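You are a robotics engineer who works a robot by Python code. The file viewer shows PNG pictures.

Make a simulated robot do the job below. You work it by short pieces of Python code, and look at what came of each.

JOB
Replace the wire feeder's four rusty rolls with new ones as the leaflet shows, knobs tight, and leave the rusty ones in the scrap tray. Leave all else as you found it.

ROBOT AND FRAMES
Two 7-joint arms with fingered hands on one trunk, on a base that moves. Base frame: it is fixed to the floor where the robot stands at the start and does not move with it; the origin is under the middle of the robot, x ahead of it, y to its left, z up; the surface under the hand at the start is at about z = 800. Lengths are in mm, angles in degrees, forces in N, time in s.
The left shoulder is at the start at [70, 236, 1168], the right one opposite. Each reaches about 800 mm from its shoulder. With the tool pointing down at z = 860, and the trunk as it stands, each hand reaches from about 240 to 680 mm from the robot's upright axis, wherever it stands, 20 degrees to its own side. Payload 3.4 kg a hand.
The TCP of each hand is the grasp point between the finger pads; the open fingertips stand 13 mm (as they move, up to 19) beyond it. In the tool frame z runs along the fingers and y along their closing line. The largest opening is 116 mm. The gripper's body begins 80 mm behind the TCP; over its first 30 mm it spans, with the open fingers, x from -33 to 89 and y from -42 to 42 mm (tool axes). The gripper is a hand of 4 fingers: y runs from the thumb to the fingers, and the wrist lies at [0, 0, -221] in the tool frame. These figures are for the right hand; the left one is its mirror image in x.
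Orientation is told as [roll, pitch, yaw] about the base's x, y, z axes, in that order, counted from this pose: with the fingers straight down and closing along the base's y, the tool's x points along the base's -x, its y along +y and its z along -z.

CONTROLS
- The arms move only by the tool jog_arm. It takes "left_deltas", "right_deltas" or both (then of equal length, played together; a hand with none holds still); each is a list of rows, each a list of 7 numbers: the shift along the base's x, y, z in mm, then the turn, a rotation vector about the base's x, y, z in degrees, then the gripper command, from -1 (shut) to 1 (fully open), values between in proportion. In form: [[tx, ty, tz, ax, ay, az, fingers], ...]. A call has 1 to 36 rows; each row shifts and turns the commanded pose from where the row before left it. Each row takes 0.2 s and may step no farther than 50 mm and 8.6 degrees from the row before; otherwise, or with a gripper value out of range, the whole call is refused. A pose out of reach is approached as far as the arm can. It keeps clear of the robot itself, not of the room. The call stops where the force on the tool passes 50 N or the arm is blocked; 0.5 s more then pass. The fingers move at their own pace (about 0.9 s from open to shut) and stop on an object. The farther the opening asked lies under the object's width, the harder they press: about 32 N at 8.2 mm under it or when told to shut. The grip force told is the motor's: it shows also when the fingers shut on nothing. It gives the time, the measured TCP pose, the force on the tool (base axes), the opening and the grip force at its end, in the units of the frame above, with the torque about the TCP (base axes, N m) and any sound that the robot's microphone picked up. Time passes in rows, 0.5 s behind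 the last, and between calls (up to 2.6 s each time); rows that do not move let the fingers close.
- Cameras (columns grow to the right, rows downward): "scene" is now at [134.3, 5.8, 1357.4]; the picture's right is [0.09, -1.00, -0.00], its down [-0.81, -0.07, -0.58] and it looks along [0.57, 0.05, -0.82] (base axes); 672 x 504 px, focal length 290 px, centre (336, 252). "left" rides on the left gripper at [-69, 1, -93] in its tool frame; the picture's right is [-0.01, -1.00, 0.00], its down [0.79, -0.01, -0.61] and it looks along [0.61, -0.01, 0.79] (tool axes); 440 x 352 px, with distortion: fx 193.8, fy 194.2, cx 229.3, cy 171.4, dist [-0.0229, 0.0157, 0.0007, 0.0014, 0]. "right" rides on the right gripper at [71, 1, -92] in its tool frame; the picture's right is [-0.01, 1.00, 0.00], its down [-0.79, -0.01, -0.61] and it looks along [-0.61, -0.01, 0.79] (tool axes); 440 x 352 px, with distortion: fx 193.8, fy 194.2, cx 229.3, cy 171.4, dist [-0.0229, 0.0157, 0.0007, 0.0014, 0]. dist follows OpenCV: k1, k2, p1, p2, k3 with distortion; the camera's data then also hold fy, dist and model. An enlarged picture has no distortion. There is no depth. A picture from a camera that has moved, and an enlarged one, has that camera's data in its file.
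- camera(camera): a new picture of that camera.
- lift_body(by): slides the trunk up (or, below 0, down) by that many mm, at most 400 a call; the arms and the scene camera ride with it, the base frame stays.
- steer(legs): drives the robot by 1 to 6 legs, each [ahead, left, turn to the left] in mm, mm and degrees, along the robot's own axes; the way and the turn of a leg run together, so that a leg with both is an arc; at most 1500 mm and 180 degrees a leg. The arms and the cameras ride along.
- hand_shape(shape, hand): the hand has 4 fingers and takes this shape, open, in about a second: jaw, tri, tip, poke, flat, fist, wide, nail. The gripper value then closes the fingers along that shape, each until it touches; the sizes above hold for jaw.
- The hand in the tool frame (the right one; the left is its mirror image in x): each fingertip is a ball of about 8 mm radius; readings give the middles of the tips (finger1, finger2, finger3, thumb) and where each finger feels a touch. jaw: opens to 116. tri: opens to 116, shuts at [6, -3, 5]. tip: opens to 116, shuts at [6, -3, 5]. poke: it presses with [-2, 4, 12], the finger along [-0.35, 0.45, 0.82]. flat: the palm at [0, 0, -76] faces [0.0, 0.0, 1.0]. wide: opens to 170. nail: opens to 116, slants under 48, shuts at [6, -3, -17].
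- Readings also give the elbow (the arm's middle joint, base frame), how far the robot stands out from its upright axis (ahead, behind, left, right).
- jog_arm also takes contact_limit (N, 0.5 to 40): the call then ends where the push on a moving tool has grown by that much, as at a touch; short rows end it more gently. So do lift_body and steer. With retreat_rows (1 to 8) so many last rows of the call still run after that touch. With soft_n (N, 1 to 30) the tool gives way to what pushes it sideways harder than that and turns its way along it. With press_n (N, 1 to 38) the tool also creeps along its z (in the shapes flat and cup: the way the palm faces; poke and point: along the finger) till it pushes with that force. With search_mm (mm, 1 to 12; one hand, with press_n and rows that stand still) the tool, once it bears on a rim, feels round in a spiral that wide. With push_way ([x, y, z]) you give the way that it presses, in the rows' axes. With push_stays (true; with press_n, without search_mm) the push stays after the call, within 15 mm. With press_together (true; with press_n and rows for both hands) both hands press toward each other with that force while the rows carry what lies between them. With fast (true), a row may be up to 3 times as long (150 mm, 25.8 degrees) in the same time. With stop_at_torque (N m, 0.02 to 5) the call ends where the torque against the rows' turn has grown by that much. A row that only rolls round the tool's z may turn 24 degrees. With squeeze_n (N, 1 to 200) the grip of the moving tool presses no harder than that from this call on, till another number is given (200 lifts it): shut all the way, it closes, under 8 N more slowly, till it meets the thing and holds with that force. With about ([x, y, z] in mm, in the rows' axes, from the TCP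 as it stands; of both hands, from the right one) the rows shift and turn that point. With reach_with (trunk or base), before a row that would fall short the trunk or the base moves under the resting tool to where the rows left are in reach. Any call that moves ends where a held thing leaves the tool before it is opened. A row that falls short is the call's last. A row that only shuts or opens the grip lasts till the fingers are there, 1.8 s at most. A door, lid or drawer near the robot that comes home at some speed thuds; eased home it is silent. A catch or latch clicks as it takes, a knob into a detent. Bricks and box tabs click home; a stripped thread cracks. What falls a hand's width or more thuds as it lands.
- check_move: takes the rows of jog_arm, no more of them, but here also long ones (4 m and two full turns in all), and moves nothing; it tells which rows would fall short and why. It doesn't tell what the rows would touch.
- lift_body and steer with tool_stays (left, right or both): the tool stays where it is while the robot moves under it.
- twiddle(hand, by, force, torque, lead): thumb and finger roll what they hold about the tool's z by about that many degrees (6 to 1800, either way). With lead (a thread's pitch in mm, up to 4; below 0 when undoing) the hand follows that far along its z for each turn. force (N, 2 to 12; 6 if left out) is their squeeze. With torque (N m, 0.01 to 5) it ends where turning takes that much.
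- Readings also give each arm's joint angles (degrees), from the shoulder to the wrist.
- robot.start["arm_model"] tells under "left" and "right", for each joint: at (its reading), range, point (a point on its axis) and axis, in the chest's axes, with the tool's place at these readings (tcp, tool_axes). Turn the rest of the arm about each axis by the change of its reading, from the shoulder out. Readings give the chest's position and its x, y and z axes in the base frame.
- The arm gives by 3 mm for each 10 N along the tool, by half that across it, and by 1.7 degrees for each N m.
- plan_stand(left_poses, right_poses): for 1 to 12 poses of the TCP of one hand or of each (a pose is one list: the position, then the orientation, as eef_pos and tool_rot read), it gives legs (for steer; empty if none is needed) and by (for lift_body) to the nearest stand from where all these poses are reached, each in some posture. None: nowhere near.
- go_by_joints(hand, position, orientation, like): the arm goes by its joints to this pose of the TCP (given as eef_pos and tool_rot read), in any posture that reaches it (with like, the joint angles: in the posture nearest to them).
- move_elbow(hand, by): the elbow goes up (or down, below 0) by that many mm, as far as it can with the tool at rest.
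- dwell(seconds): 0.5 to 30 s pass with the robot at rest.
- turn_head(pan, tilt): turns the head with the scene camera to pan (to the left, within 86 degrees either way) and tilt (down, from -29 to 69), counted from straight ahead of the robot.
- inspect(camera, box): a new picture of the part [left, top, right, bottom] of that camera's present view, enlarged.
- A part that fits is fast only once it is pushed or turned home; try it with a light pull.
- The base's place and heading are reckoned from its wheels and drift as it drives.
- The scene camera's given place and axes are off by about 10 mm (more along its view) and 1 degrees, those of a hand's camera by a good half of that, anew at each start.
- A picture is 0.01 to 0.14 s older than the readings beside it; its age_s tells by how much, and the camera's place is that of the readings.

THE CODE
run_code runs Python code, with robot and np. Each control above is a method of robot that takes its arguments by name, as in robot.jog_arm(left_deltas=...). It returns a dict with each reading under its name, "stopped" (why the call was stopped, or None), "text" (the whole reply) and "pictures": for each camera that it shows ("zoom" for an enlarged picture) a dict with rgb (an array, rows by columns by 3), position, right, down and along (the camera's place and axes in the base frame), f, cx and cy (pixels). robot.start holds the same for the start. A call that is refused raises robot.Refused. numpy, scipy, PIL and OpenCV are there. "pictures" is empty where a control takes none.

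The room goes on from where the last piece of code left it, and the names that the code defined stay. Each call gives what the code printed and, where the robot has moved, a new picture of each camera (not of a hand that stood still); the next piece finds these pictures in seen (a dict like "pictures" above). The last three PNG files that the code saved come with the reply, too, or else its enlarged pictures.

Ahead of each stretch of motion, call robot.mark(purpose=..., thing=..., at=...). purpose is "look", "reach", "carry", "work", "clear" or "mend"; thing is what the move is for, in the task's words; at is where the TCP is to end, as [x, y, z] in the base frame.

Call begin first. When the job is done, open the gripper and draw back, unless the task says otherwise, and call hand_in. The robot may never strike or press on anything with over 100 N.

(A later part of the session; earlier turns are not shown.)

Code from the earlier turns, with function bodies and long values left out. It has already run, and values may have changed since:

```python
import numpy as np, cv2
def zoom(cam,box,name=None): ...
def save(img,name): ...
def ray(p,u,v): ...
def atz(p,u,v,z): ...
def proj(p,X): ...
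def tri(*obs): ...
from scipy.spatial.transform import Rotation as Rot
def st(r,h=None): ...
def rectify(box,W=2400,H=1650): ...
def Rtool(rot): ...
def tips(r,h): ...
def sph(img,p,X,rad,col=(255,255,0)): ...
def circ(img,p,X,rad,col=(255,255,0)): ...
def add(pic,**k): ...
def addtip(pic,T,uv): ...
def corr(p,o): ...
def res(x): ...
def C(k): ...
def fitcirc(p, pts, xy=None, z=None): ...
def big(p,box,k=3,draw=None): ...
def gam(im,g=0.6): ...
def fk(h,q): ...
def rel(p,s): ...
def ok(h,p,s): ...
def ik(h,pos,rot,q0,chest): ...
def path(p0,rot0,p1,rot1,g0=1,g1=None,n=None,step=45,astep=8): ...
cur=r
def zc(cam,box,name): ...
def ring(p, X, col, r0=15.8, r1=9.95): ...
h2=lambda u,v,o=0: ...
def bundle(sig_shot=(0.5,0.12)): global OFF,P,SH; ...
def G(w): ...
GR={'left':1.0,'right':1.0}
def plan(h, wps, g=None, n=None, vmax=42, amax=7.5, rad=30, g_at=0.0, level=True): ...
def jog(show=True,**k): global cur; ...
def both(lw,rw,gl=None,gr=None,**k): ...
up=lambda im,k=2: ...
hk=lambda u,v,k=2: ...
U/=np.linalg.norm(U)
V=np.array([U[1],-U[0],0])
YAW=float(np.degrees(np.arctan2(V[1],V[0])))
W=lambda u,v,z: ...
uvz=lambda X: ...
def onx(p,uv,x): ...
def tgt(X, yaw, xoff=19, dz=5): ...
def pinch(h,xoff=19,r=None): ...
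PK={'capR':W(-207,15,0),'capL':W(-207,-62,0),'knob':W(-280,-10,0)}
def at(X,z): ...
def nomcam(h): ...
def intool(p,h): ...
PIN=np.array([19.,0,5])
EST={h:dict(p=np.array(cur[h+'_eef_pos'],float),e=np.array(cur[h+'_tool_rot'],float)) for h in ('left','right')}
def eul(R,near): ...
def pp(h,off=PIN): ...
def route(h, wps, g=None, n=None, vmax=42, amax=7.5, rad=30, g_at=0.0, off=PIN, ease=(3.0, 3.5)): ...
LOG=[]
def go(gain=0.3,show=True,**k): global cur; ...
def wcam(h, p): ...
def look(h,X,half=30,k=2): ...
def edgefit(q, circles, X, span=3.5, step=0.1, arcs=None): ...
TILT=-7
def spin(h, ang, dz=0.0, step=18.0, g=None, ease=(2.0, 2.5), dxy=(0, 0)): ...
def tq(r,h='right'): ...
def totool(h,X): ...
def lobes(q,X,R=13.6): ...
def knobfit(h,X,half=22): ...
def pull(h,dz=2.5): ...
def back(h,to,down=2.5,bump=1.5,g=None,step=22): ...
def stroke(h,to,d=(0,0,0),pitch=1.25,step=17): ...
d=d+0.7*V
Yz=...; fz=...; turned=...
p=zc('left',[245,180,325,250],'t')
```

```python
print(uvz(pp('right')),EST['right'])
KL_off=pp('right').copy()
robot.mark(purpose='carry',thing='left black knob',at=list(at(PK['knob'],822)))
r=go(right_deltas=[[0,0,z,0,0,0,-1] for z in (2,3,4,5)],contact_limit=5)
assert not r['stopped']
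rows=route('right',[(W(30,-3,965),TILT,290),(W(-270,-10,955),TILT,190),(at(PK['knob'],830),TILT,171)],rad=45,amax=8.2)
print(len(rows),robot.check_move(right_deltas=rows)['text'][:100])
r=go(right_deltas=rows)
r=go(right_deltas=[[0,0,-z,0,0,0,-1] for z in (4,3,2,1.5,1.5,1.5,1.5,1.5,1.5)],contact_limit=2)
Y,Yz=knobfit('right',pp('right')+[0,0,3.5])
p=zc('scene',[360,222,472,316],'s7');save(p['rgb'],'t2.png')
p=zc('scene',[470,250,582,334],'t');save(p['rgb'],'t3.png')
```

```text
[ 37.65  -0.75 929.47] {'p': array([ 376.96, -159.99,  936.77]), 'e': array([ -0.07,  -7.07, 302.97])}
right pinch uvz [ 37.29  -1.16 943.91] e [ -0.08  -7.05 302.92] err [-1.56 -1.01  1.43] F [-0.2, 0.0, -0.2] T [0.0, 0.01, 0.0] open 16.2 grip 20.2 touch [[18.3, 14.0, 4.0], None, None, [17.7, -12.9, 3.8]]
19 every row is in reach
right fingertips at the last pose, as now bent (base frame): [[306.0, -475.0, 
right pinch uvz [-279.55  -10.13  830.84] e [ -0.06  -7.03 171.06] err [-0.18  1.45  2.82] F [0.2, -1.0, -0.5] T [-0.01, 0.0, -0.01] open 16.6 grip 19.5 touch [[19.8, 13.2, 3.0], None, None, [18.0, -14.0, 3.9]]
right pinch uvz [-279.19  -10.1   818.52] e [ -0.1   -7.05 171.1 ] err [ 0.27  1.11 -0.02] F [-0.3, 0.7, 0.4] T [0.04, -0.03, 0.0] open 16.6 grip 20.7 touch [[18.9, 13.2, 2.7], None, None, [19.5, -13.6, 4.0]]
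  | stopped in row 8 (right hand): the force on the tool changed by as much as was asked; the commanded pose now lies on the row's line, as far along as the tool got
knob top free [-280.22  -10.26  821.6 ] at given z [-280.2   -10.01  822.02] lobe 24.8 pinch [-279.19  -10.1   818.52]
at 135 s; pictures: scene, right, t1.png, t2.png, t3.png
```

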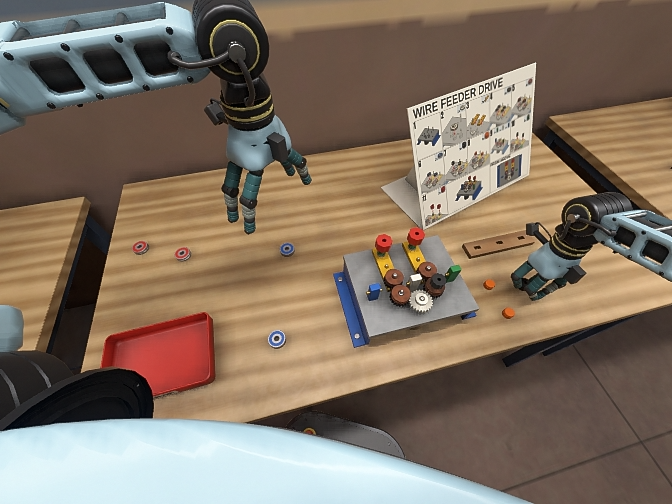

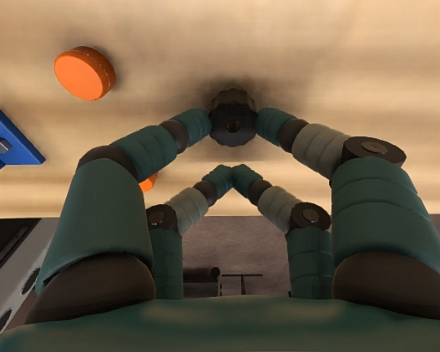

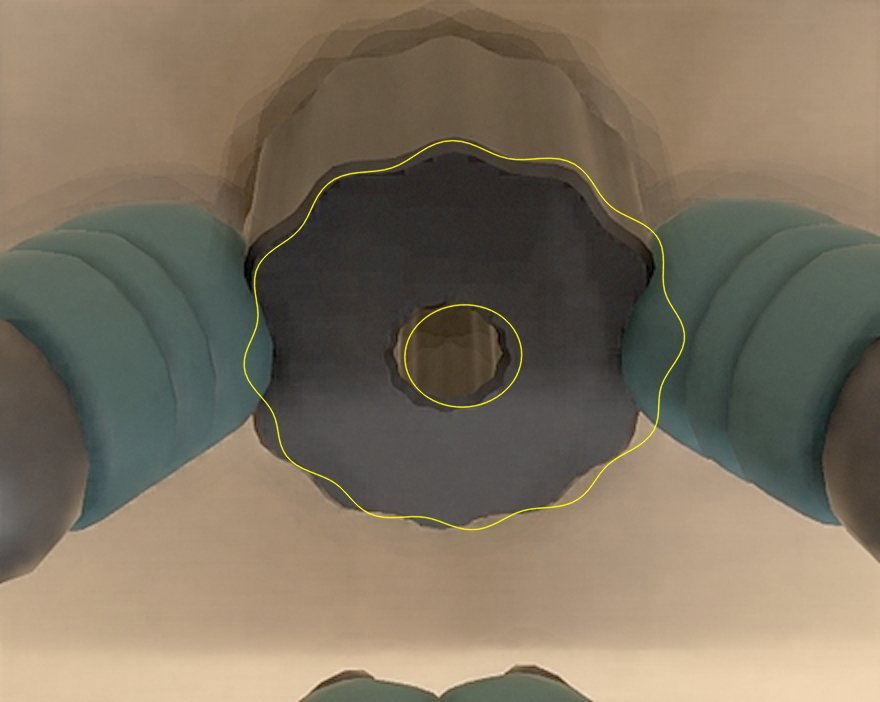

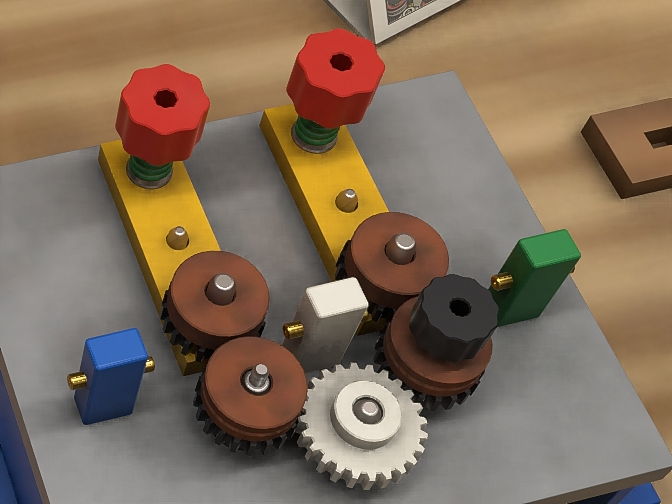

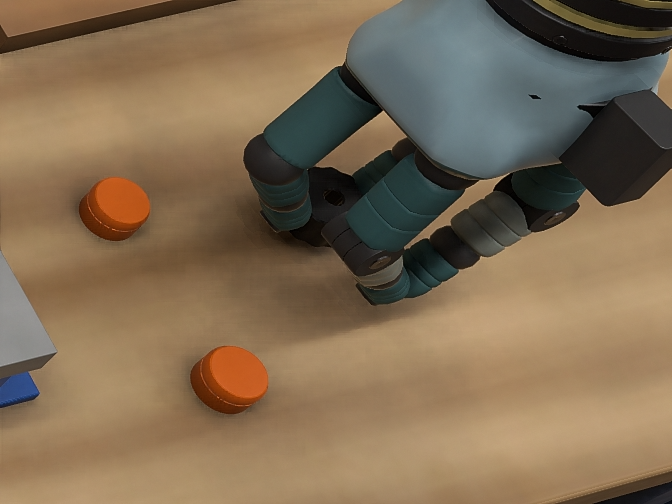

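```python
import inspect as _i
def go(gain=0.3,show=True,**k):
    global cur
    r=robot.jog_arm(**k);cur=r;LOG.append({a:b for a,b in r.items() if a!='pictures'})
    for h in ('left','right'):
        if h+'_deltas' not in k: continue
        rows=k[h+'_deltas'];E=EST[h];F=np.array(r[h+'_force']);m=np.array(r[h+'_eef_pos'],float)-F*[.15,.15,.3]*(np.linalg.norm(F)>2.5);Rm=Rtool(r[h+'_tool_rot'])
        traj=[(E['p'].copy(),E['e'].copy())]
        for w in rows:
            for j in range(10):
                p_,e_=traj[-1];traj.append((p_+np.array(w[:3])/10,eul(Rot.from_rotvec(np.radians(w[3:6])/10).as_matrix()@Rtool(e_),e_)))
        if r['stopped']:
            i=int(np.argmin([np.linalg.norm(p_-m)+np.degrees(Rot.from_matrix(Rm@Rtool(e_).T).magnitude()) for p_,e_ in traj]));GR[h]=rows[min(len(rows)-1,i//10)][6]
        else: i=-1;GR[h]=rows[-1][6]
        p_,e_=traj[i];err=m-p_
        gz=1.0 if ('press_n' in k or 'soft_n' in k or abs(err[2])>6) else gain
        gxy=1.0 if ('search_mm' in k or 'soft_n' in k or np.linalg.norm(err[:2])>6) else gain
        E['p']=p_+np.array([gxy,gxy,gz])*err
        E['e']=e_+gain*(eul(Rm,e_)-e_)
        if show: print(h,'pinch uvz',uvz(pp(h)),'e',E['e'],'err',err,'F',r.get(h+'_mean force',r[h+'_force']),'T',r[h+'_torque'],'open',r[h+'_opening'],'grip',r[h+'_gripper_force'],'touch',r.get(h+'_touch'))
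    ex=[l for l in r['text'].split('\n') if not any(l.startswith(w) for w in ('clock','left','right','trunk tr','robot x','stands','chest','head'))]
    if ex: print('  |',' | '.join(ex)[:400])
    return r
PK['knobL']=pp('right').copy()
robot.mark(purpose='clear',thing='left black knob',at=list(EST['right']['p']+[0,0,40]))
go(right_deltas=[[0,0,0,0,0,0,G(40)]],show=False)
kR=W(-36,0,922)
robot.mark(purpose='reach',thing='right black knob',at=list(kR-Rtool([0,TILT,YAW])@PIN))
rows=route('right',[(pp('right')+[0,0,30],TILT,169),(W(-250,-8,965),TILT,110),(kR+[0,0,45],TILT,YAW+6),(kR+[0,0,17],TILT,YAW)],rad=35,amax=8.3)
print(len(rows),robot.check_move(right_deltas=rows)['text'][:60])
r=go(right_deltas=rows)
Y,Yz=knobfit('right',W(-36,0,925.7))
```

```text
25 every row is in reach
right fingertips at the last pose, as 
right pinch uvz [-35.84   0.36 939.  ] e [ 0.09 -6.94 -8.99] err [ 1.3   0.31 -0.08] F [0.0, 0.1, -0.6] T [-0.01, -0.01, -0.01] open 40.1 grip 0.2 touch None
knob top free [-35.88  -0.42 926.97] at given z [-35.85   0.23 925.7 ] lobe 6.4 pinch [-35.84   0.36 939.  ]
at 142 s; pictures: scene, right, t1.png
```

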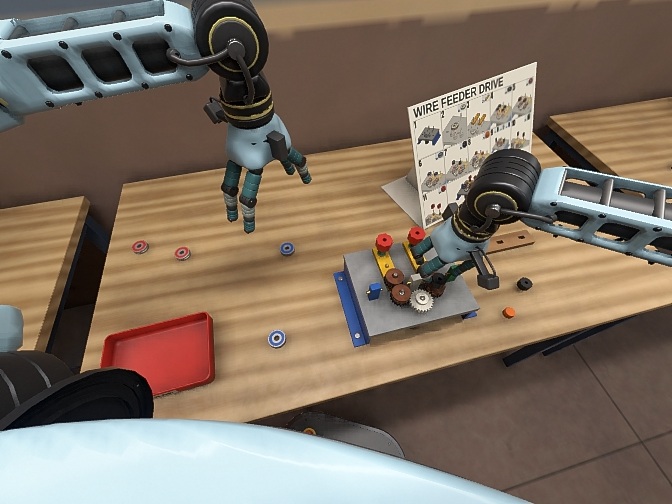

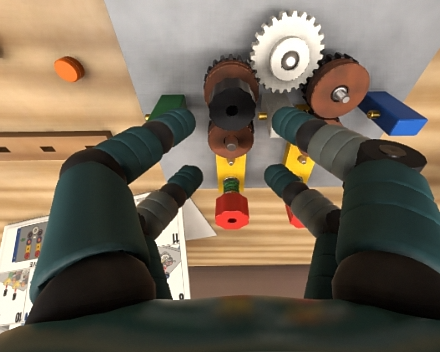

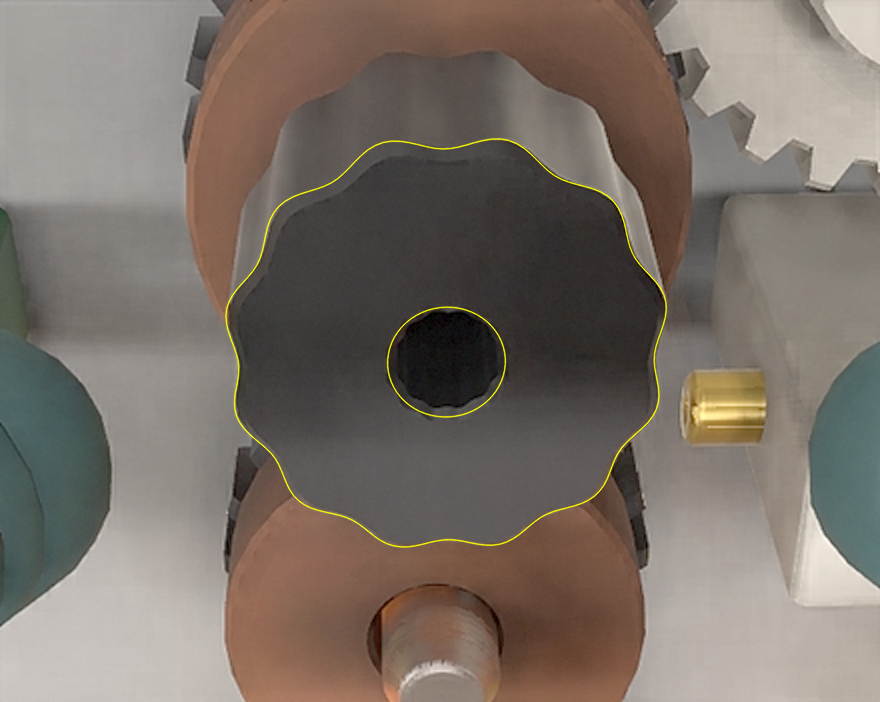

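```python
r=go(right_deltas=route('right',[(W(-35.9,0.2,922),TILT,YAW)],G(36),vmax=6),contact_limit=5)
Y,Yz=knobfit('right',W(-36,0,925.7));d=Yz-pp('right');d[2]=0
assert np.linalg.norm(d)<3 and not r['stopped']
robot.mark(purpose='work',thing='right black knob',at=list(EST['right']['p']))
r=go(right_deltas=[[*d,0,0,0,G(36)],[0,0,0,0,0,0,-1],[0,0,0,0,0,0,-1],[0,0,0,0,0,0,-1],[0,0,0,0,0,0,-1]],squeeze_n=32)
for a in (5,5,6):
    r=go(right_deltas=spin('right',a,step=3,ease=(1,1)));print('tq',tq(r))
Y,Yz=knobfit('right',W(-36,0,925.7))
```

```text
right pinch uvz [-36.19   0.78 921.97] e [ 0.09 -6.94 -8.96] err [ 1.79 -1.26 -0.18] F [0.2, 0.9, 0.2] T [-0.03, 0.0, 0.01] open 35.7 grip 0.0 touch None
knob top free [-35.27  -1.82 926.46] at given z [-35.24  -1.37 925.7 ] lobe 5.6 pinch [-36.19   0.78 921.97]
right pinch uvz [-35.2  -0.8 921.7] e [ 0.15 -6.9  -8.94] err [ 1.93 -0.15 -0.92] F [-0.02, -0.71, 0.43] T [0.04, -0.04, 0.07] open 16.2 grip 32.4 touch [[19.7, 13.6, 4.9], None, None, [18.4, -14.3, 3.8]]
right pinch uvz [-35.36  -0.62 921.75] e [ 0.08 -6.99 -4.02] err [ 0.47 -0.69  0.25] F [2.0, 1.3, 0.2] T [0.05, -0.06, -0.06] open 16.6 grip 20.8 touch [[17.9, 14.3, 4.4], None, None, [19.0, -14.8, 4.1]]
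tq -0.03376228565562423
right pinch uvz [-35.72  -0.32 921.63] e [ 0.14 -7.08  0.81] err [ 0.77 -1.54 -0.28] F [2.8, -0.9, 0.2] T [0.02, -0.06, -0.15] open 16.1 grip 31.7 touch [[18.5, 13.2, 4.1], None, None, [19.1, -13.7, 3.4]]
tq -0.16709772641405482
right pinch uvz [-35.67  -0.26 921.65] e [ 0.1  -7.18  6.66] err [ 0.18 -0.02  0.16] F [0.9, -1.9, -0.2] T [0.05, -0.02, -0.22] open 16.1 grip 32.1 touch [[19.7, 12.9, 4.2], None, None, [19.2, -13.9, 4.2]]
tq -0.25629199430378563
knob top free [-35.66  -0.43 926.99] at given z [-35.41   0.35 925.7 ] lobe 6.8 pinch [-35.67  -0.26 921.65]
at 148 s; pictures: scene, right, t1.png
```

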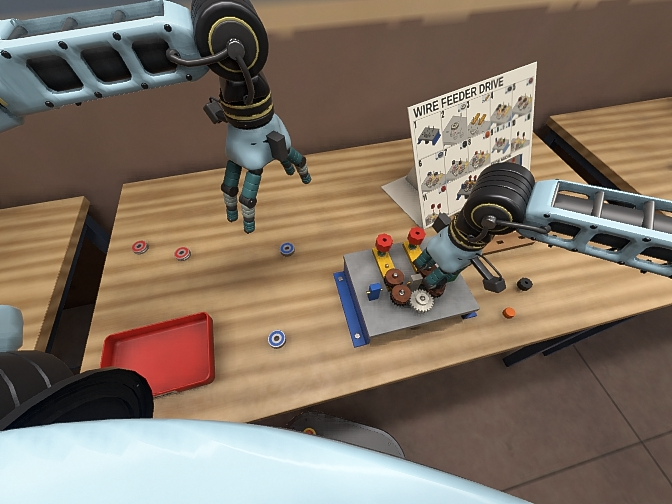

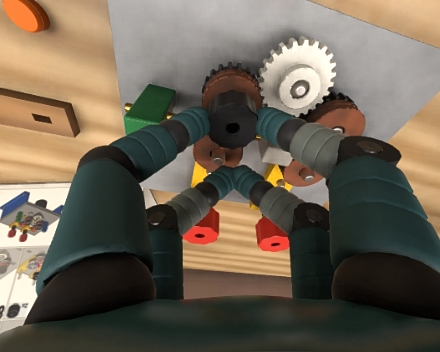

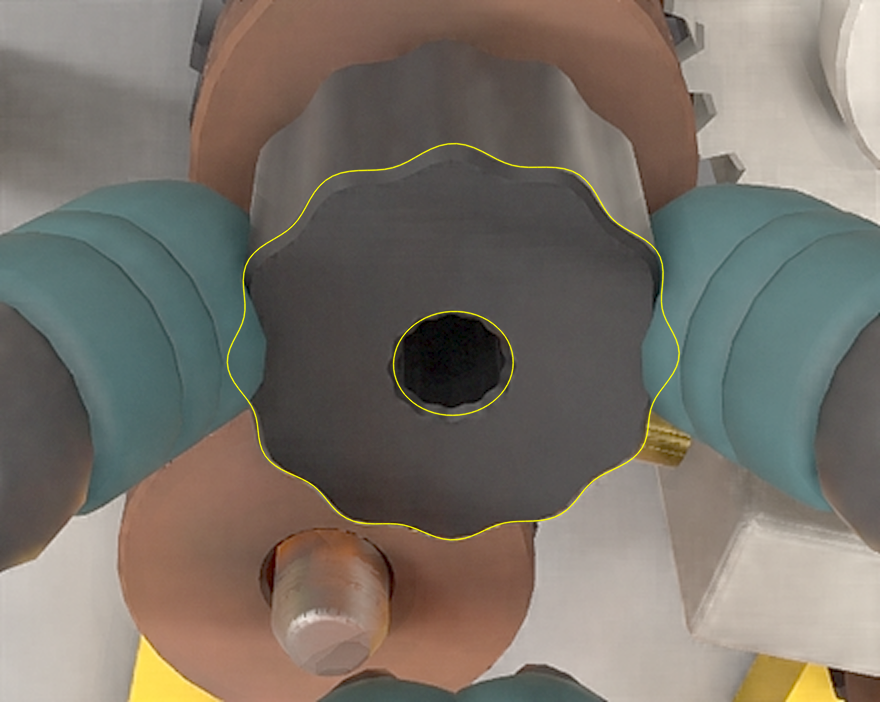

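```python
for a in (6,8,12):
    r=go(right_deltas=spin('right',a,step=3,ease=(1,1)));print('tq',tq(r))
    Y,Yz=knobfit('right',W(-36,0,925.7))
```

```text
right pinch uvz [-35.5   -0.15 921.63] e [ 0.13 -7.27 12.58] err [0.45 0.41 0.01] F [1.2, -1.7, 0.4] T [0.03, -0.07, -0.22] open 16.1 grip 31.6 touch [[18.7, 12.7, 3.6], None, None, [18.2, -13.6, 3.7]]
tq -0.2549714289116465
knob top free [-35.6    0.06 926.3 ] at given z [-35.45   0.41 925.7 ] lobe 12.4 pinch [-35.5   -0.15 921.63]
right pinch uvz [-35.41   0.03 921.57] e [ 0.18 -7.28 20.56] err [ 0.64  0.15 -0.19] F [0.4, -2.0, -0.5] T [-0.03, -0.07, -0.11] open 16.1 grip 32.2 touch [[18.3, 12.6, 4.2], None, None, [19.6, -13.2, 3.6]]
tq -0.1466700194606393
knob top free [-35.68  -0.03 926.78] at given z [-35.32   0.55 925.7 ] lobe 21.6 pinch [-35.41   0.03 921.57]
right pinch uvz [-35.54  -0.02 921.84] e [ 0.22 -7.32 32.66] err [-0.31 -0.32  0.95] F [3.0, -3.2, -0.6] T [0.08, -0.12, 0.0] open 16.2 grip 32.3 touch [[17.9, 13.3, 4.8], None, None, [19.7, -13.9, 4.8]]
tq -0.07851749037701218
knob top free [-35.66   0.27 926.68] at given z [-35.23   0.72 925.7 ] lobe 5.7 pinch [-35.54  -0.02 921.84]
at 151 s; pictures: scene, right, t1.png
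```

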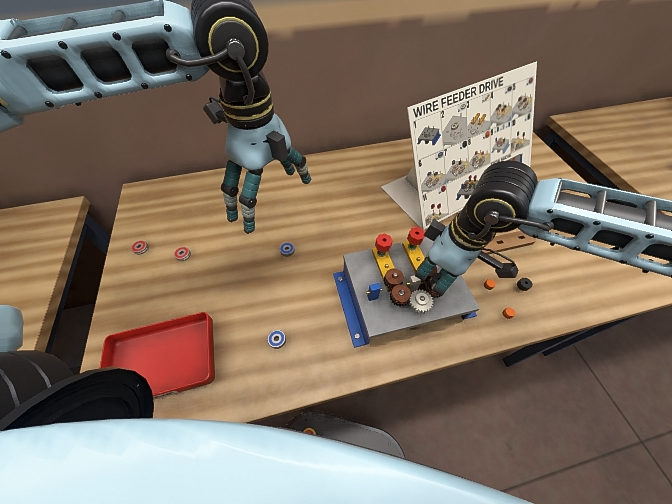

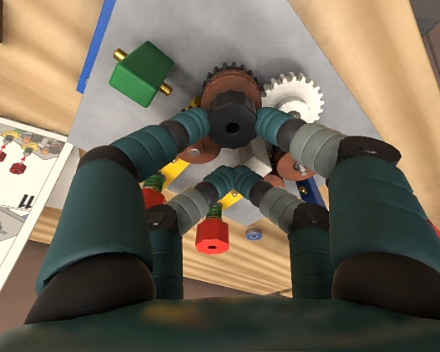

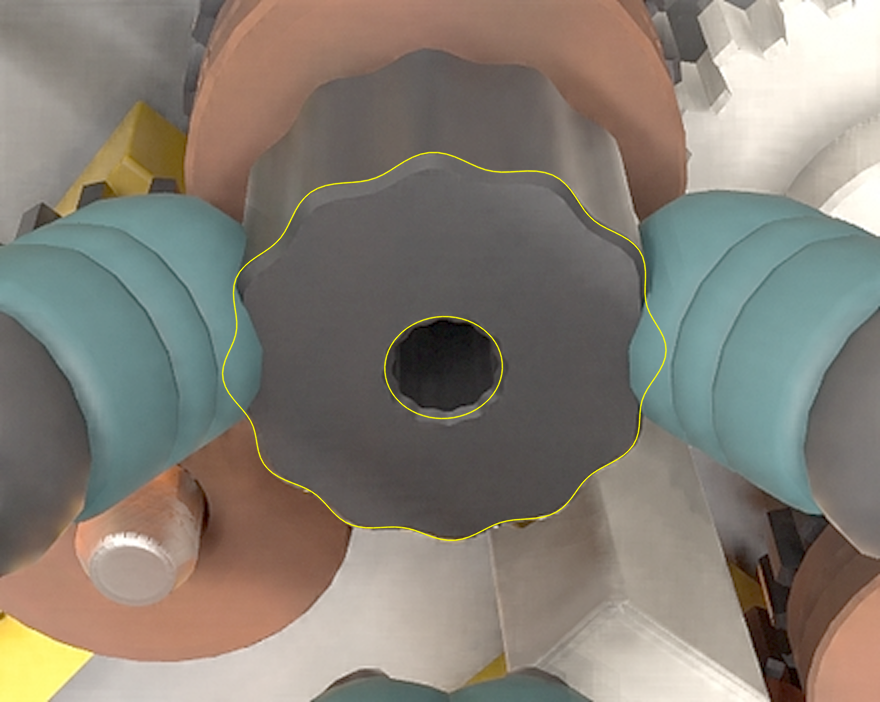

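```python
def back(h,to,rise=3.5,down=3.5,g=None,step=22):
    g=G(35) if g is None else g
    rows=spin(h,to-EST[h]['e'][2],step=step,g=g);rows[-2][2]-=down*.5;rows[-1][2]-=down*.5
    go(**{h+'_deltas':[[0,0,rise*.4,0,0,0,g],[0,0,rise*.6,0,0,0,g]]},show=False)
    return go(**{h+'_deltas':rows+[[0,0,0,0,0,0,g]]},fast=True)
a=303-EST['right']['e'][2]
r=go(right_deltas=spin('right',a,dz=1.25*a/360,step=15),fast=True,squeeze_n=20);turnedR=30+a;print(r['right_joint angles'])
for i in range(3):
    assert not r['stopped']
    r=back('right',-15 if i==0 else -22,rise=4.0 if i==0 else 3,down=3.7 if i==0 else 3.2);assert not r['stopped'];print(r['right_joint angles'])
    zt=925.7+turnedR/360*1.25
    Y,Yz=knobfit('right',W(-36,0,zt));d=Yz-pp('right');d[2]=0;d=d+0.6*V
    assert np.linalg.norm(d)<3
    d=d*0.7;d[2]=np.clip((zt-3.8-pp('right')[2])*.5,-1,1)
    a=303-EST['right']['e'][2];r=stroke('right',303,d);turnedR+=a-2;print('turns',turnedR/360)
fz=pull('right');print('pull',fz)
Y,Yz=knobfit('right',W(-36,0,925.7+turnedR/360*1.25))
```

```text
right pinch uvz [-34.72  -0.71 923.11] e [  0.09  -7.1  302.67] err [-2.07  2.81  0.89] F [-2.4, 3.8, 16.5] T [0.16, 0.42, -0.04] open 15.4 grip 19.9 touch [[17.9, 12.8, 6.8], None, None, [18.2, -13.7, 7.9]]
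[106.9, 31.2, -119.8, 109.5, -89.6, 66.6, -173.2]
right pinch uvz [-34.69  -1.34 923.09] e [  0.09  -7.1  -15.42] err [-1.34  0.45 -0.86] F [0.1, 0.5, 0.1] T [-0.04, -0.01, -0.03] open 36.2 grip 0.1 touch None
[113.6, 28.7, -128.2, 110.8, -84.7, 54.7, 144.2]
knob top free [-35.02  -0.19 927.29] at given z [-35.05   0.15 926.74] lobe 14.5 pinch [-34.69  -1.34 923.09]
right pinch uvz [-35.22  -0.06 925.26] e [  0.24  -6.99 302.49] err [-0.61 -0.37  2.91] F [2.7, 3.6, 13.1] T [0.29, -0.03, -0.1] open 14.1 grip 20.1 touch [[18.8, 11.9, 10.1], None, None, [17.9, -14.4, 9.7]]
turns 1.713233799371239
right pinch uvz [-35.87  -0.31 923.81] e [  0.18  -7.1  -22.49] err [ 0.53 -1.47 -4.31] F [-0.3, -0.5, 0.4] T [0.03, 0.02, -0.02] open 34.8 grip 0.0 touch None
[114.4, 28.0, -129.3, 110.6, -84.8, 54.2, 151.7]
knob top free [-34.06  -0.41 929.11] at given z [-34.18   0.37 927.84] lobe 1.3 pinch [-35.87  -0.31 923.81]
right pinch uvz [-35.19   0.48 924.75] e [  0.13  -7.25 302.67] err [-0.01 -1.39  0.1 ] F [-2.6, 3.0, -0.6] T [-0.01, -0.01, -0.01] open 14.8 grip 20.2 touch [[18.1, 14.4, 4.1], None, None, [17.7, -13.1, 4.2]]
turns 2.6118085215934603
right pinch uvz [-35.53   0.11 925.15] e [  0.13  -7.21 -22.52] err [-0.69 -1.    0.86] F [-0.2, -0.7, 0.1] T [-0.02, 0.0, 0.0] open 35.9 grip 0.0 touch None
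[113.9, 28.4, -128.5, 110.3, -84.5, 55.2, 151.1]
knob top free [-34.21  -0.19 928.08] at given z [-34.12  -0.72 928.96] lobe 12.4 pinch [-35.53   0.11 925.15]
right pinch uvz [-35.51  -0.01 926.71] e [  0.09  -7.14 302.64] err [-0.9  -1.41  1.24] F [2.4, -0.6, -5.0] T [-0.08, -0.14, -0.07] open 16.0 grip 19.7 touch [[18.2, 13.6, 4.9], None, None, [18.8, -13.4, 3.0]]
turns 3.5104882438156815
right pinch uvz [-35.51  -0.01 929.21] e [  0.09  -7.14 302.64] err [0.45 0.03 0.53] F [2.15, 0.15, -7.47] T [-0.16, -0.1, -0.05] open 15.4 grip 20.4 touch [[17.8, 14.3, 4.5], None, None, [19.6, -13.6, 4.0]]
pull -7.47
knob top free [-34.63   0.45 930.93] at given z [-34.99   0.81 930.09] lobe 5.8 pinch [-35.51  -0.01 929.21]
at 191 s; pictures: scene, right, t1.png
```

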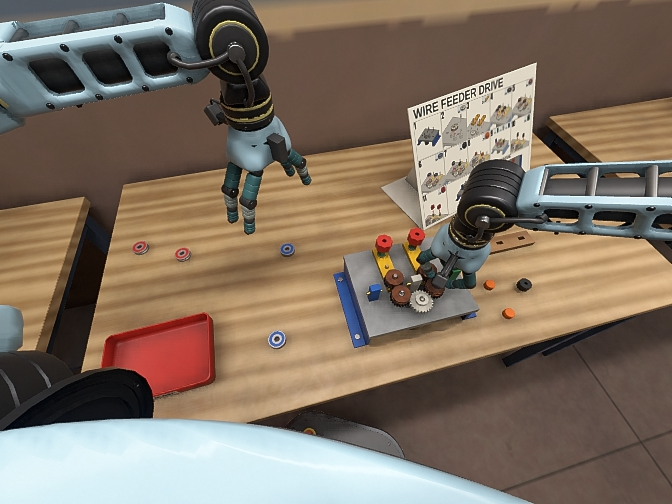

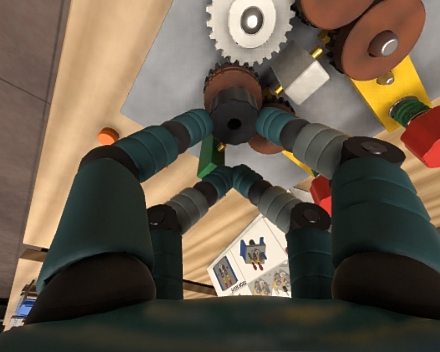

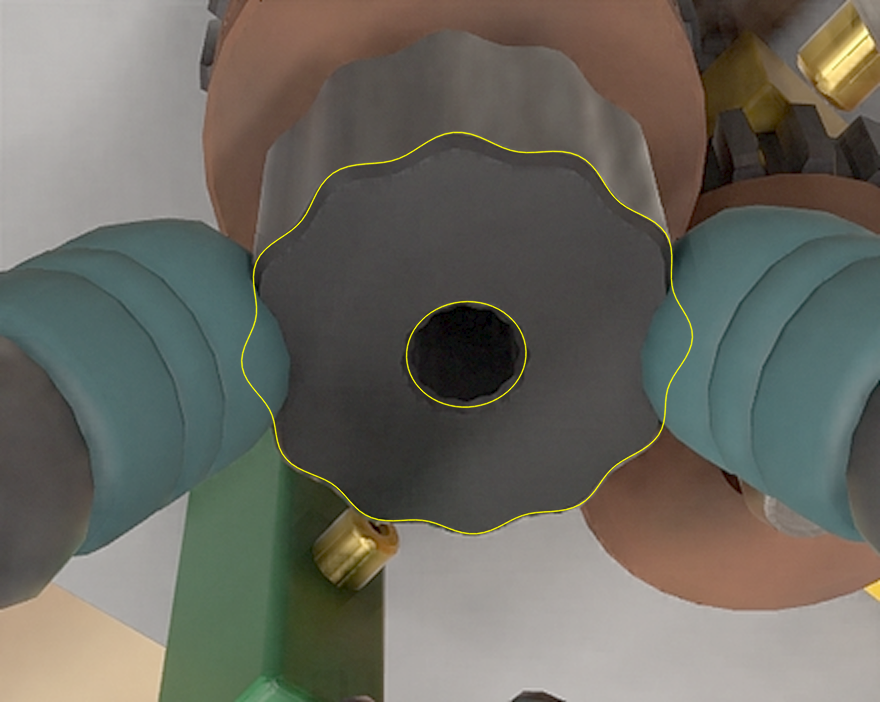

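```python
r=back('right',-25,rise=0.5,down=5.0);assert not r['stopped'];print(r['right_joint angles'])
zt=925.7+turnedR/360*1.25
Y,Yz=knobfit('right',W(-36,0,zt));d=Yz-pp('right');d[2]=0;d=d+0.6*V
assert np.linalg.norm(d)<3
d=d*0.7;d[2]=np.clip((zt-4.8-pp('right')[2])*.5,-1,1)
a=250-EST['right']['e'][2];r=stroke('right',250,d,step=15);turnedR+=a-2;print('turns',turnedR/360,r['right_joint angles'])
fz=pull('right');print('pull',fz)
Y,Yz=knobfit('right',W(-36,0,925.7+turnedR/360*1.25))
p=zc('left',[255,185,335,255],'t');save(up(gam(p['rgb'],.6)),'t2.png')
```

```text
right pinch uvz [-35.1    0.18 925.24] e [  0.12  -7.29 -25.6 ] err [0.56 0.67 0.56] F [0.6, -0.4, -0.5] T [-0.02, 0.02, -0.01] open 36.8 grip 0.1 touch None
[114.0, 27.9, -128.4, 110.6, -85.1, 55.2, 155.2]
knob top free [-36.31  -0.61 929.07] at given z [-36.14  -1.21 930.09] lobe 4.9 pinch [-35.1    0.18 925.24]
right pinch uvz [-35.65  -0.23 927.07] e [  0.16  -7.26 249.91] err [0.44 0.47 0.65] F [4.4, -1.0, -0.3] T [0.0, -0.1, -0.09] open 15.4 grip 20.3 touch [[18.4, 12.7, 3.2], None, None, [17.6, -15.0, 3.0]]
turns 4.270486577149014 [102.5, 31.4, -115.7, 108.0, -89.8, 74.6, -122.1]
right pinch uvz [-35.65  -0.23 929.57] e [  0.16  -7.26 249.91] err [-0.55 -0.07  0.19] F [4.05, -1.06, -1.3] T [-0.04, -0.06, -0.06] open 15.4 grip 19.9 touch [[19.0, 13.4, 4.6], None, None, [17.9, -14.1, 3.0]]
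pull -1.3
knob top free [-37.56  -0.5  930.63] at given z [-37.31  -0.46 931.04] lobe 9.9 pinch [-35.65  -0.23 929.57]
at 205 s; pictures: scene, right, t1.png, t2.png
```

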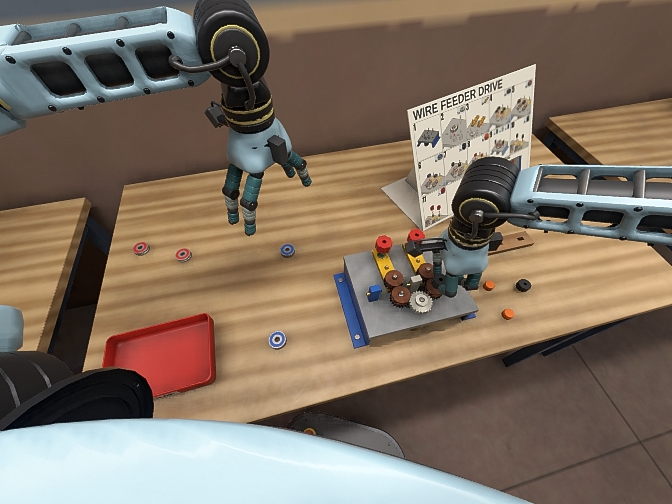

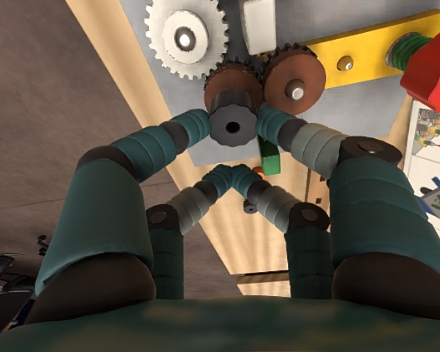

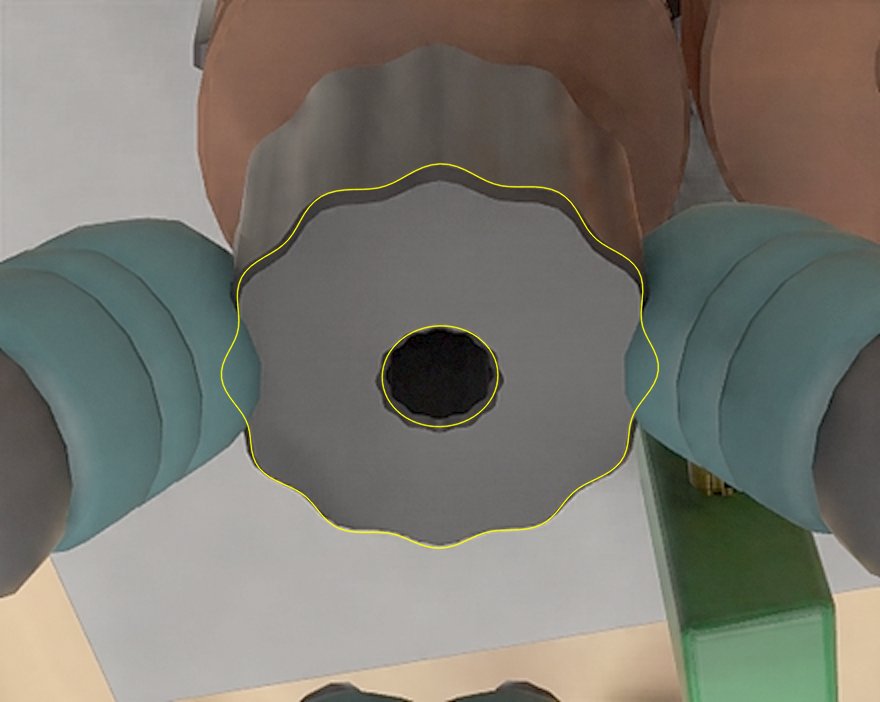

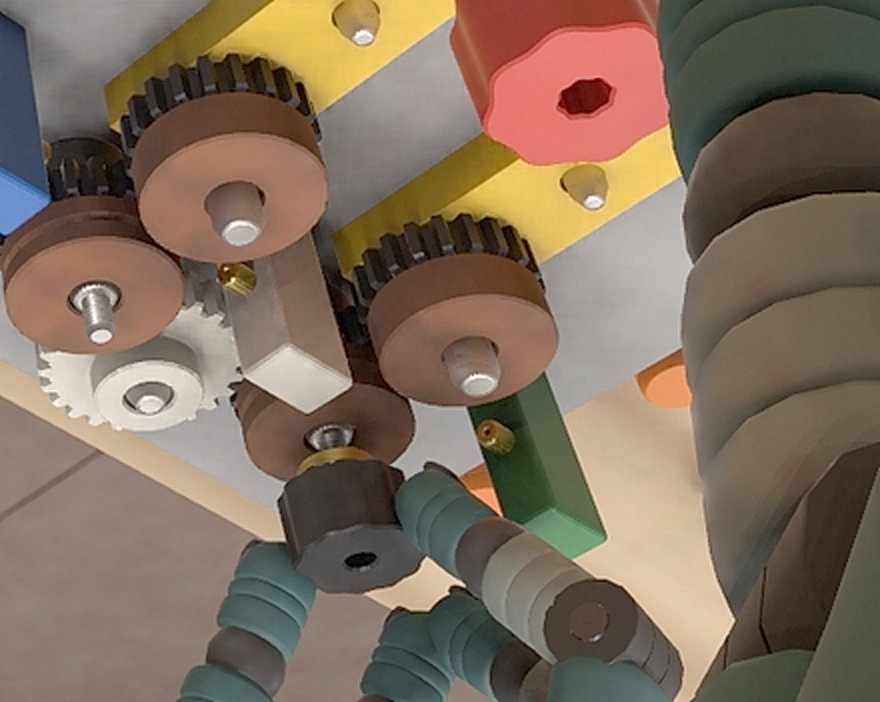

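```python
q=C('t');Rt=Rtool(EST['right']['e']);tp=EST['right']['p']
print([onx(q,hk(*uv),19) for uv in [(430,463),(432,503),(493,562),(590,620),(248,545)]])
KR_off=pp('right').copy()
robot.mark(purpose='carry',thing='right black knob',at=list(W(-250,-20,985)))
r=go(right_deltas=[[0.3,0,2,0,0,0,-1]]+[[0,0,z,0,0,0,-1] for z in (3,4,5)],contact_limit=5)
assert not r['stopped']
r=robot.hand_shape(shape='tip',hand='left');print(r['left_fingertips'])
EST['left']=dict(p=np.array([545.1,29.9,1071.3]),e=np.array([0.1,0,30.1]))
MID=np.array([0.,0,5])
rw=[(W(-42,-2,968),TILT,250),(W(-250,-20,985),TILT,250)];lw=[(W(36,19,975),0,YAW),(W(36,19,935),0,YAW)]
n=max(len(route('right',rw)),len(route('left',lw,off=MID)))+1
rr=route('right',rw,n=n-2);rr+=[[0,0,0,0,0,0,-1]]*2;lr=route('left',lw,G(43),n=n,off=MID,rad=40)
print(n,robot.check_move(left_deltas=lr,right_deltas=rr)['text'])
robot.mark(purpose='reach',thing='left rusty rolls',at=list(W(36,19,940)))
r=go(left_deltas=lr,right_deltas=rr);print(r['left_fingertips'],r['left_joint angles'])
```

```text
[array([19.  , 19.5 , 17.28]), array([19.  , 17.88,  7.7 ]), array([ 19.  ,  27.  , -10.75]), array([ 19.  ,  41.75, -29.9 ]), array([ 19.  , -24.5 ,  15.97])]
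right pinch uvz [-35.96  -0.12 943.16] e [  0.11  -7.3  249.85] err [-0.83 -1.02 -1.34] F [0.2, 0.4, -0.3] T [0.03, 0.0, 0.01] open 15.4 grip 20.2 touch [[18.9, 13.3, 3.6], None, None, [17.6, -14.4, 3.7]]
[[-19.1, 65.9, 5.1], [18.9, 66.1, 4.3], [19.4, -65.4, 4.4], [-19.0, -66.4, 4.8]]
11 every row is in reach
left fingertips at the last pose, as now bent (base frame): [[414.0, -87.0, 934.0], [377.0, -81.0, 934.0], [356.0, -212.0, 934.0], [394.0, -218.0, 934.0]]
right fingertips at the last pose, as now bent (base frame): [[319.0, -431.0, 987.0], [293.0, -461.0, 992.0], [283.0, -458.0, 992.0], [284.0, -419.0, 987.0]]
left pinch uvz [ 35.16   0.02 934.6 ] e [ 0.03 -0.03 -8.99] err [-0.38 -2.79 -1.3 ] F [0.0, 0.4, -0.8] T [-0.02, -0.04, 0.01] open 42.0 grip 0.0 touch None
right pinch uvz [-249.8   -19.93  985.46] e [  0.03  -7.   249.91] err [0.23 0.66 1.52] F [0.4, 0.9, -1.0] T [0.0, 0.03, -0.01] open 15.4 grip 19.9 touch [[19.3, 13.5, 4.5], None, None, [18.5, -14.2, 3.7]]
[[-19.1, 29.7, 4.7], [19.1, 28.8, 4.7], [18.8, -29.4, 4.2], [-18.9, -30.0, 5.6]] [93.5, 10.4, -104.0, 93.9, -87.8, 76.4, 20.8]
at 211 s; pictures: scene, right, left
```

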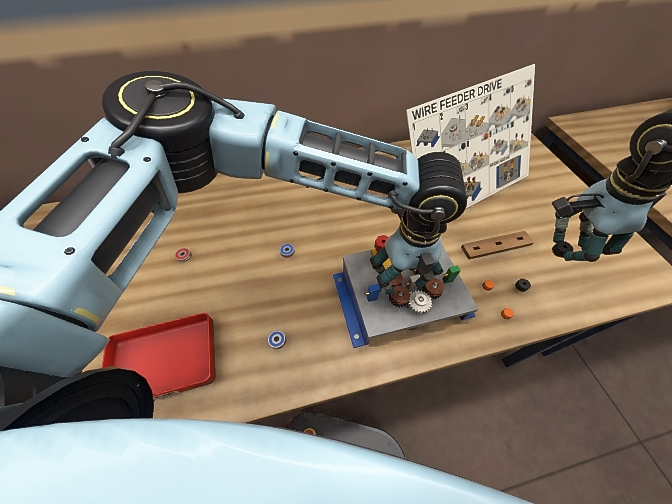

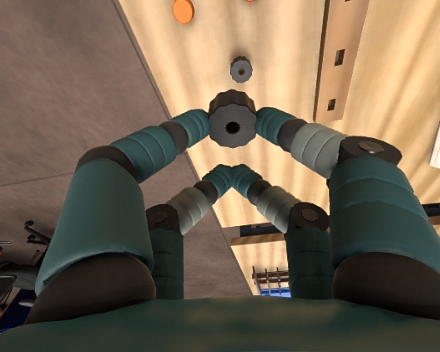

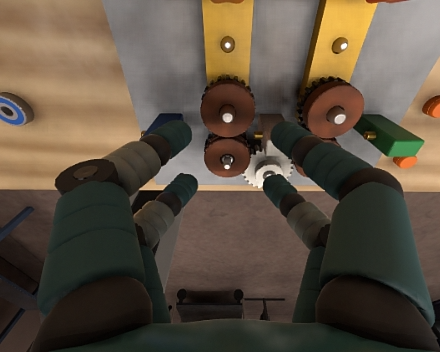

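```python
def rollfit(h,X,half=24,circles=((0,17.4),(-.6,18),(0,5.6)),name='t1.png',fz=True):
    from scipy.ndimage import map_coordinates
    from scipy.optimize import minimize
    q=look(h,X,half);M=np.array([q['right'],q['down'],q['along']]);t=np.radians(np.arange(0,360,3.))
    G3=cv2.GaussianBlur(np.sqrt(q['rgb'].astype(np.float32)),(0,0),1.5)
    def samp(Y,r):
        c=(Y+np.c_[r*np.cos(t),r*np.sin(t),0*t]-q['position'])@M.T;uv=c[:,:2]/c[:,2:]*q['f']+[q['cx'],q['cy']]
        return np.array([map_coordinates(G3[...,i],[uv[:,1],uv[:,0]],order=1,mode='nearest') for i in range(3)]).T
    def sc(x,w=.2):
        Y=np.array(X)+[x[0],x[1],x[2] if fz else 0]
        return sum(np.minimum(np.linalg.norm(samp(Y+[0,0,dz],R+w)-samp(Y+[0,0,dz],R-w),axis=1),1.2).sum() for dz,R in circles)
    gr=np.arange(-5,5.01,.4);c=[(a,b,0) for a in gr for b in gr];s=np.array([sc(x,.4) for x in c])
    best=min((minimize(lambda x:-sc(x),c[i],method='Nelder-Mead',options=dict(initial_simplex=np.array(c[i])+np.vstack([np.zeros(3),np.diag([.3,.3,1])]),xatol=.03,fatol=.1)) for i in np.argsort(-s)[:4]),key=lambda s:s.fun)
    Y=np.array(X)+[best.x[0],best.x[1],best.x[2] if fz else 0];im=gam(q['rgb'],.6)
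    for dz,R in circles:circ(im,q,Y+[0,0,dz],R)
    o=q['position'];Yz=o+(Y-o)*(X[2]-o[2])/(Y[2]-o[2])
    print('roll top free',uvz(Y),'at given z',uvz(Yz))
    if name: save(im,name)
    return Y,Yz,im
_,Ya,ia=rollfit('left',W(36,38,902),name=None);_,Yb,ib=rollfit('left',W(36,0,902),name=None)
H=min(ia.shape[0],ib.shape[0]);save(np.hstack([ia[:H],ib[:H]]),'t1.png');print(uvz(pp('left',MID)))
p=zc('scene',[355,230,455,320],'t');im=gam(p['rgb'],.7)
for X in cur['left_fingertips']: sph(im,C('t'),EST['left']['p']+Rtool(EST['left']['e'])@np.array(X),8)
save(up(im),'t2.png')
```

```text
roll top free [ 37.2  40.9 907.8] at given z [ 37.24  38.72 902.  ]
roll top free [ 37.45   3.96 907.55] at given z [ 37.51   0.23 902.  ]
[ 35.16  19.02 934.61]
at 211 s; pictures: t1.png, t2.png
```

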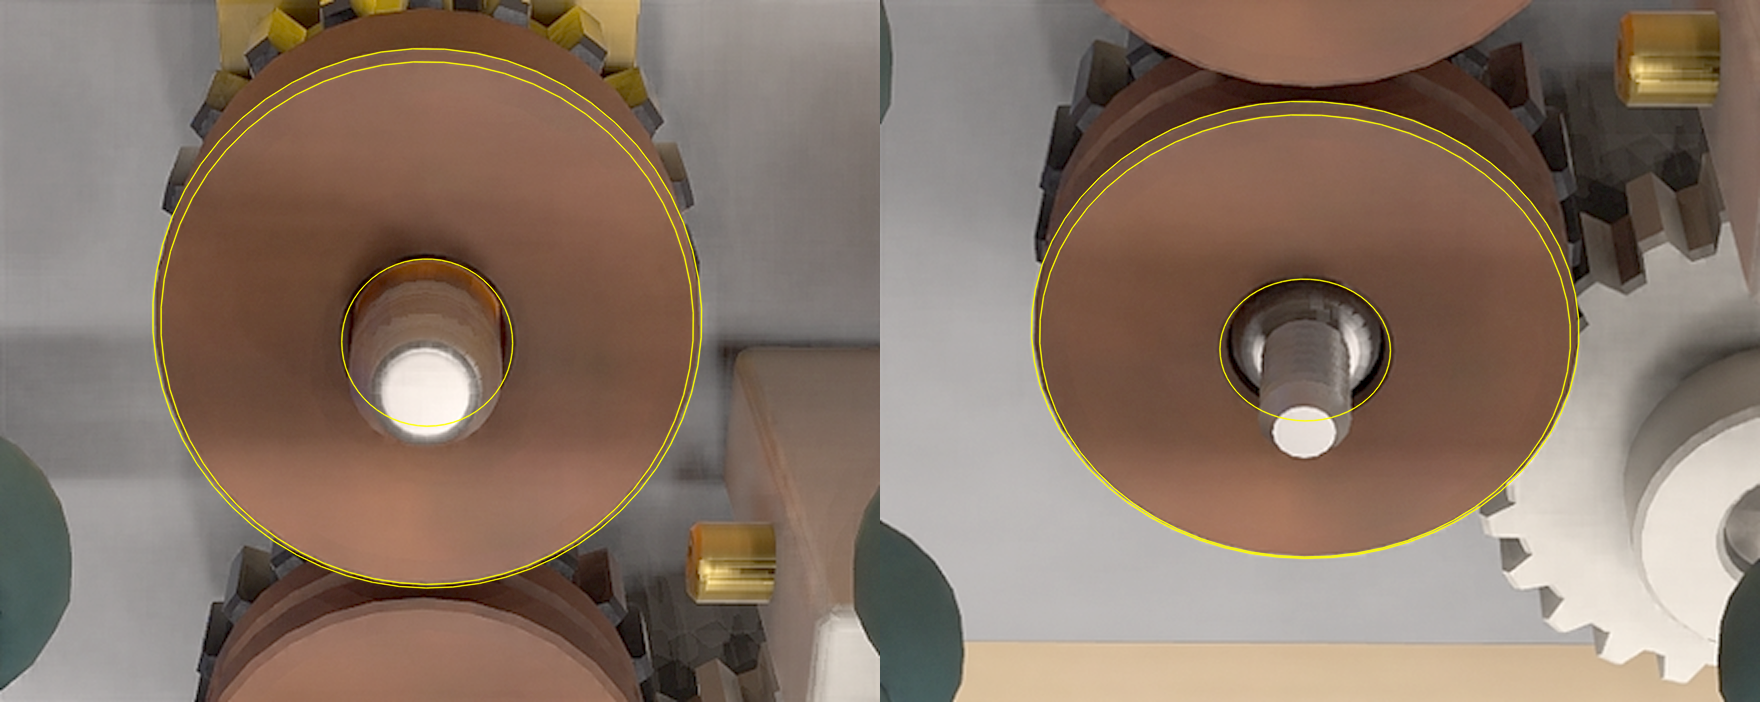

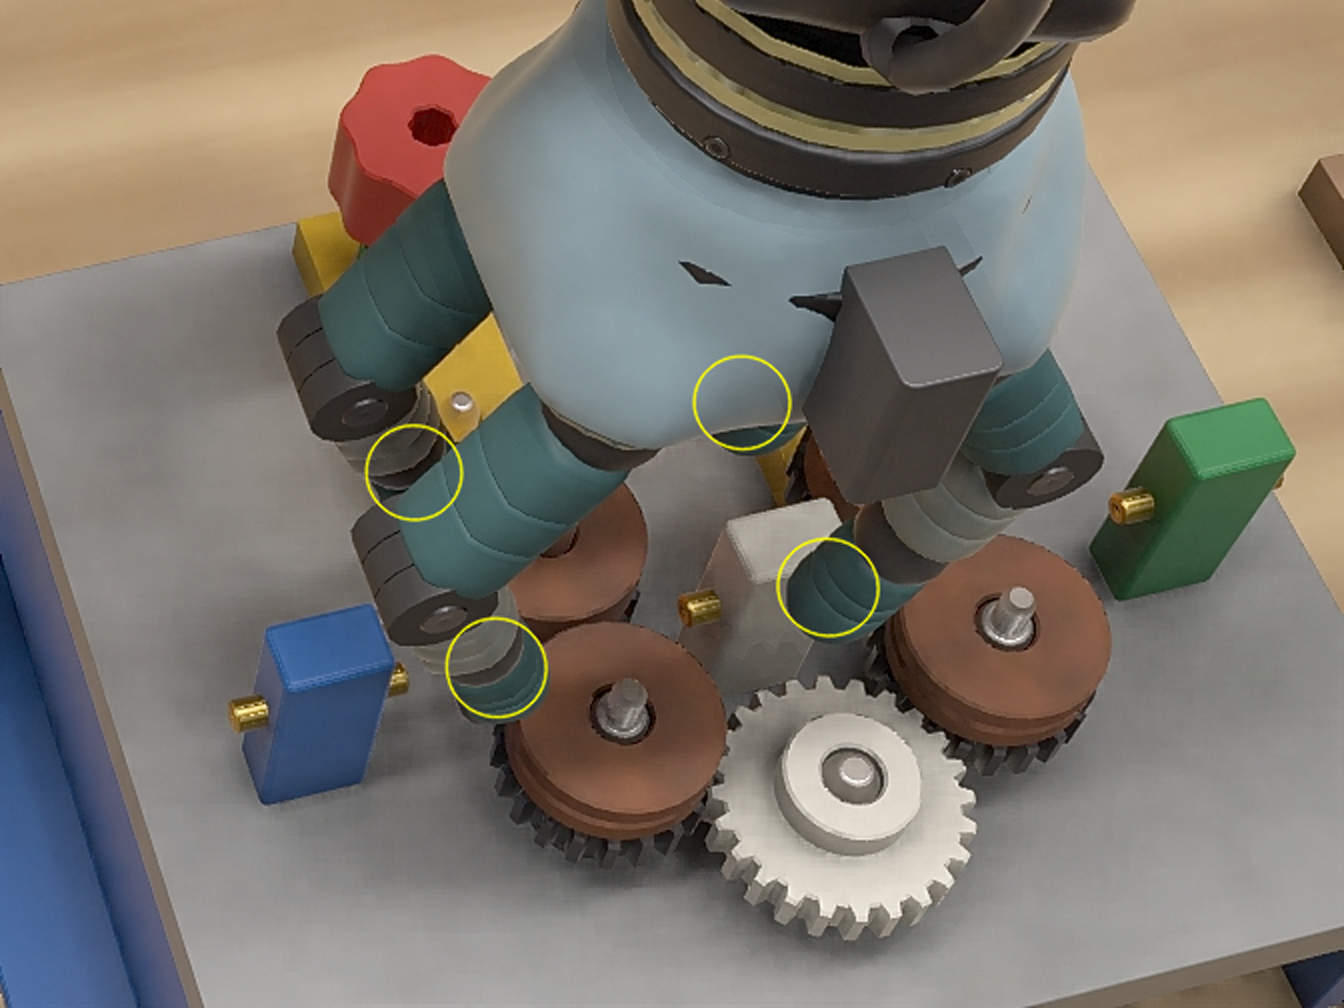

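```python
CIR=((0,17.8),(-.6,18.4),(0,5.7))
r=go(left_deltas=route('left',[(W(37.4,20.6,929),0,YAW),(W(37.4,20.6,912),0,YAW)],off=MID,vmax=5),contact_limit=3)
def two(u,z=903.5):
    A,Ya,ia=rollfit('left',W(u,38,z),name=None,circles=CIR);B,Yb,ib=rollfit('left',W(u,0,z),name=None,circles=CIR)
    H=min(ia.shape[0],ib.shape[0]);save(np.hstack([ia[:H],ib[:H]]),'t1.png');print('mid',uvz(pp('left',MID)),'free mid',uvz((A+B)/2),'gap',np.linalg.norm(A-B));return (A+B)/2
Mx=two(36)
p=zc('scene',[355,230,455,320],'t');im=gam(p['rgb'],.7);save(up(im),'t2.png')
```

```text
left pinch uvz [ 37.21   1.97 911.51] e [ 0.03 -0.03 -8.99] err [ 1.12 -0.83 -1.6 ] F [1.0, 0.3, -0.3] T [-0.01, 0.0, 0.01] open 42.0 grip 0.1 touch None
roll top free [ 35.85  39.03 904.61] at given z [ 35.82  38.5  903.5 ]
roll top free [ 36.12   1.26 904.76] at given z [ 36.09   0.19 903.5 ]
mid [ 37.21  20.97 911.52] free mid [ 35.98  20.15 904.68] gap 37.777736573281054
at 212 s; pictures: scene, left, t1.png, t2.png
```

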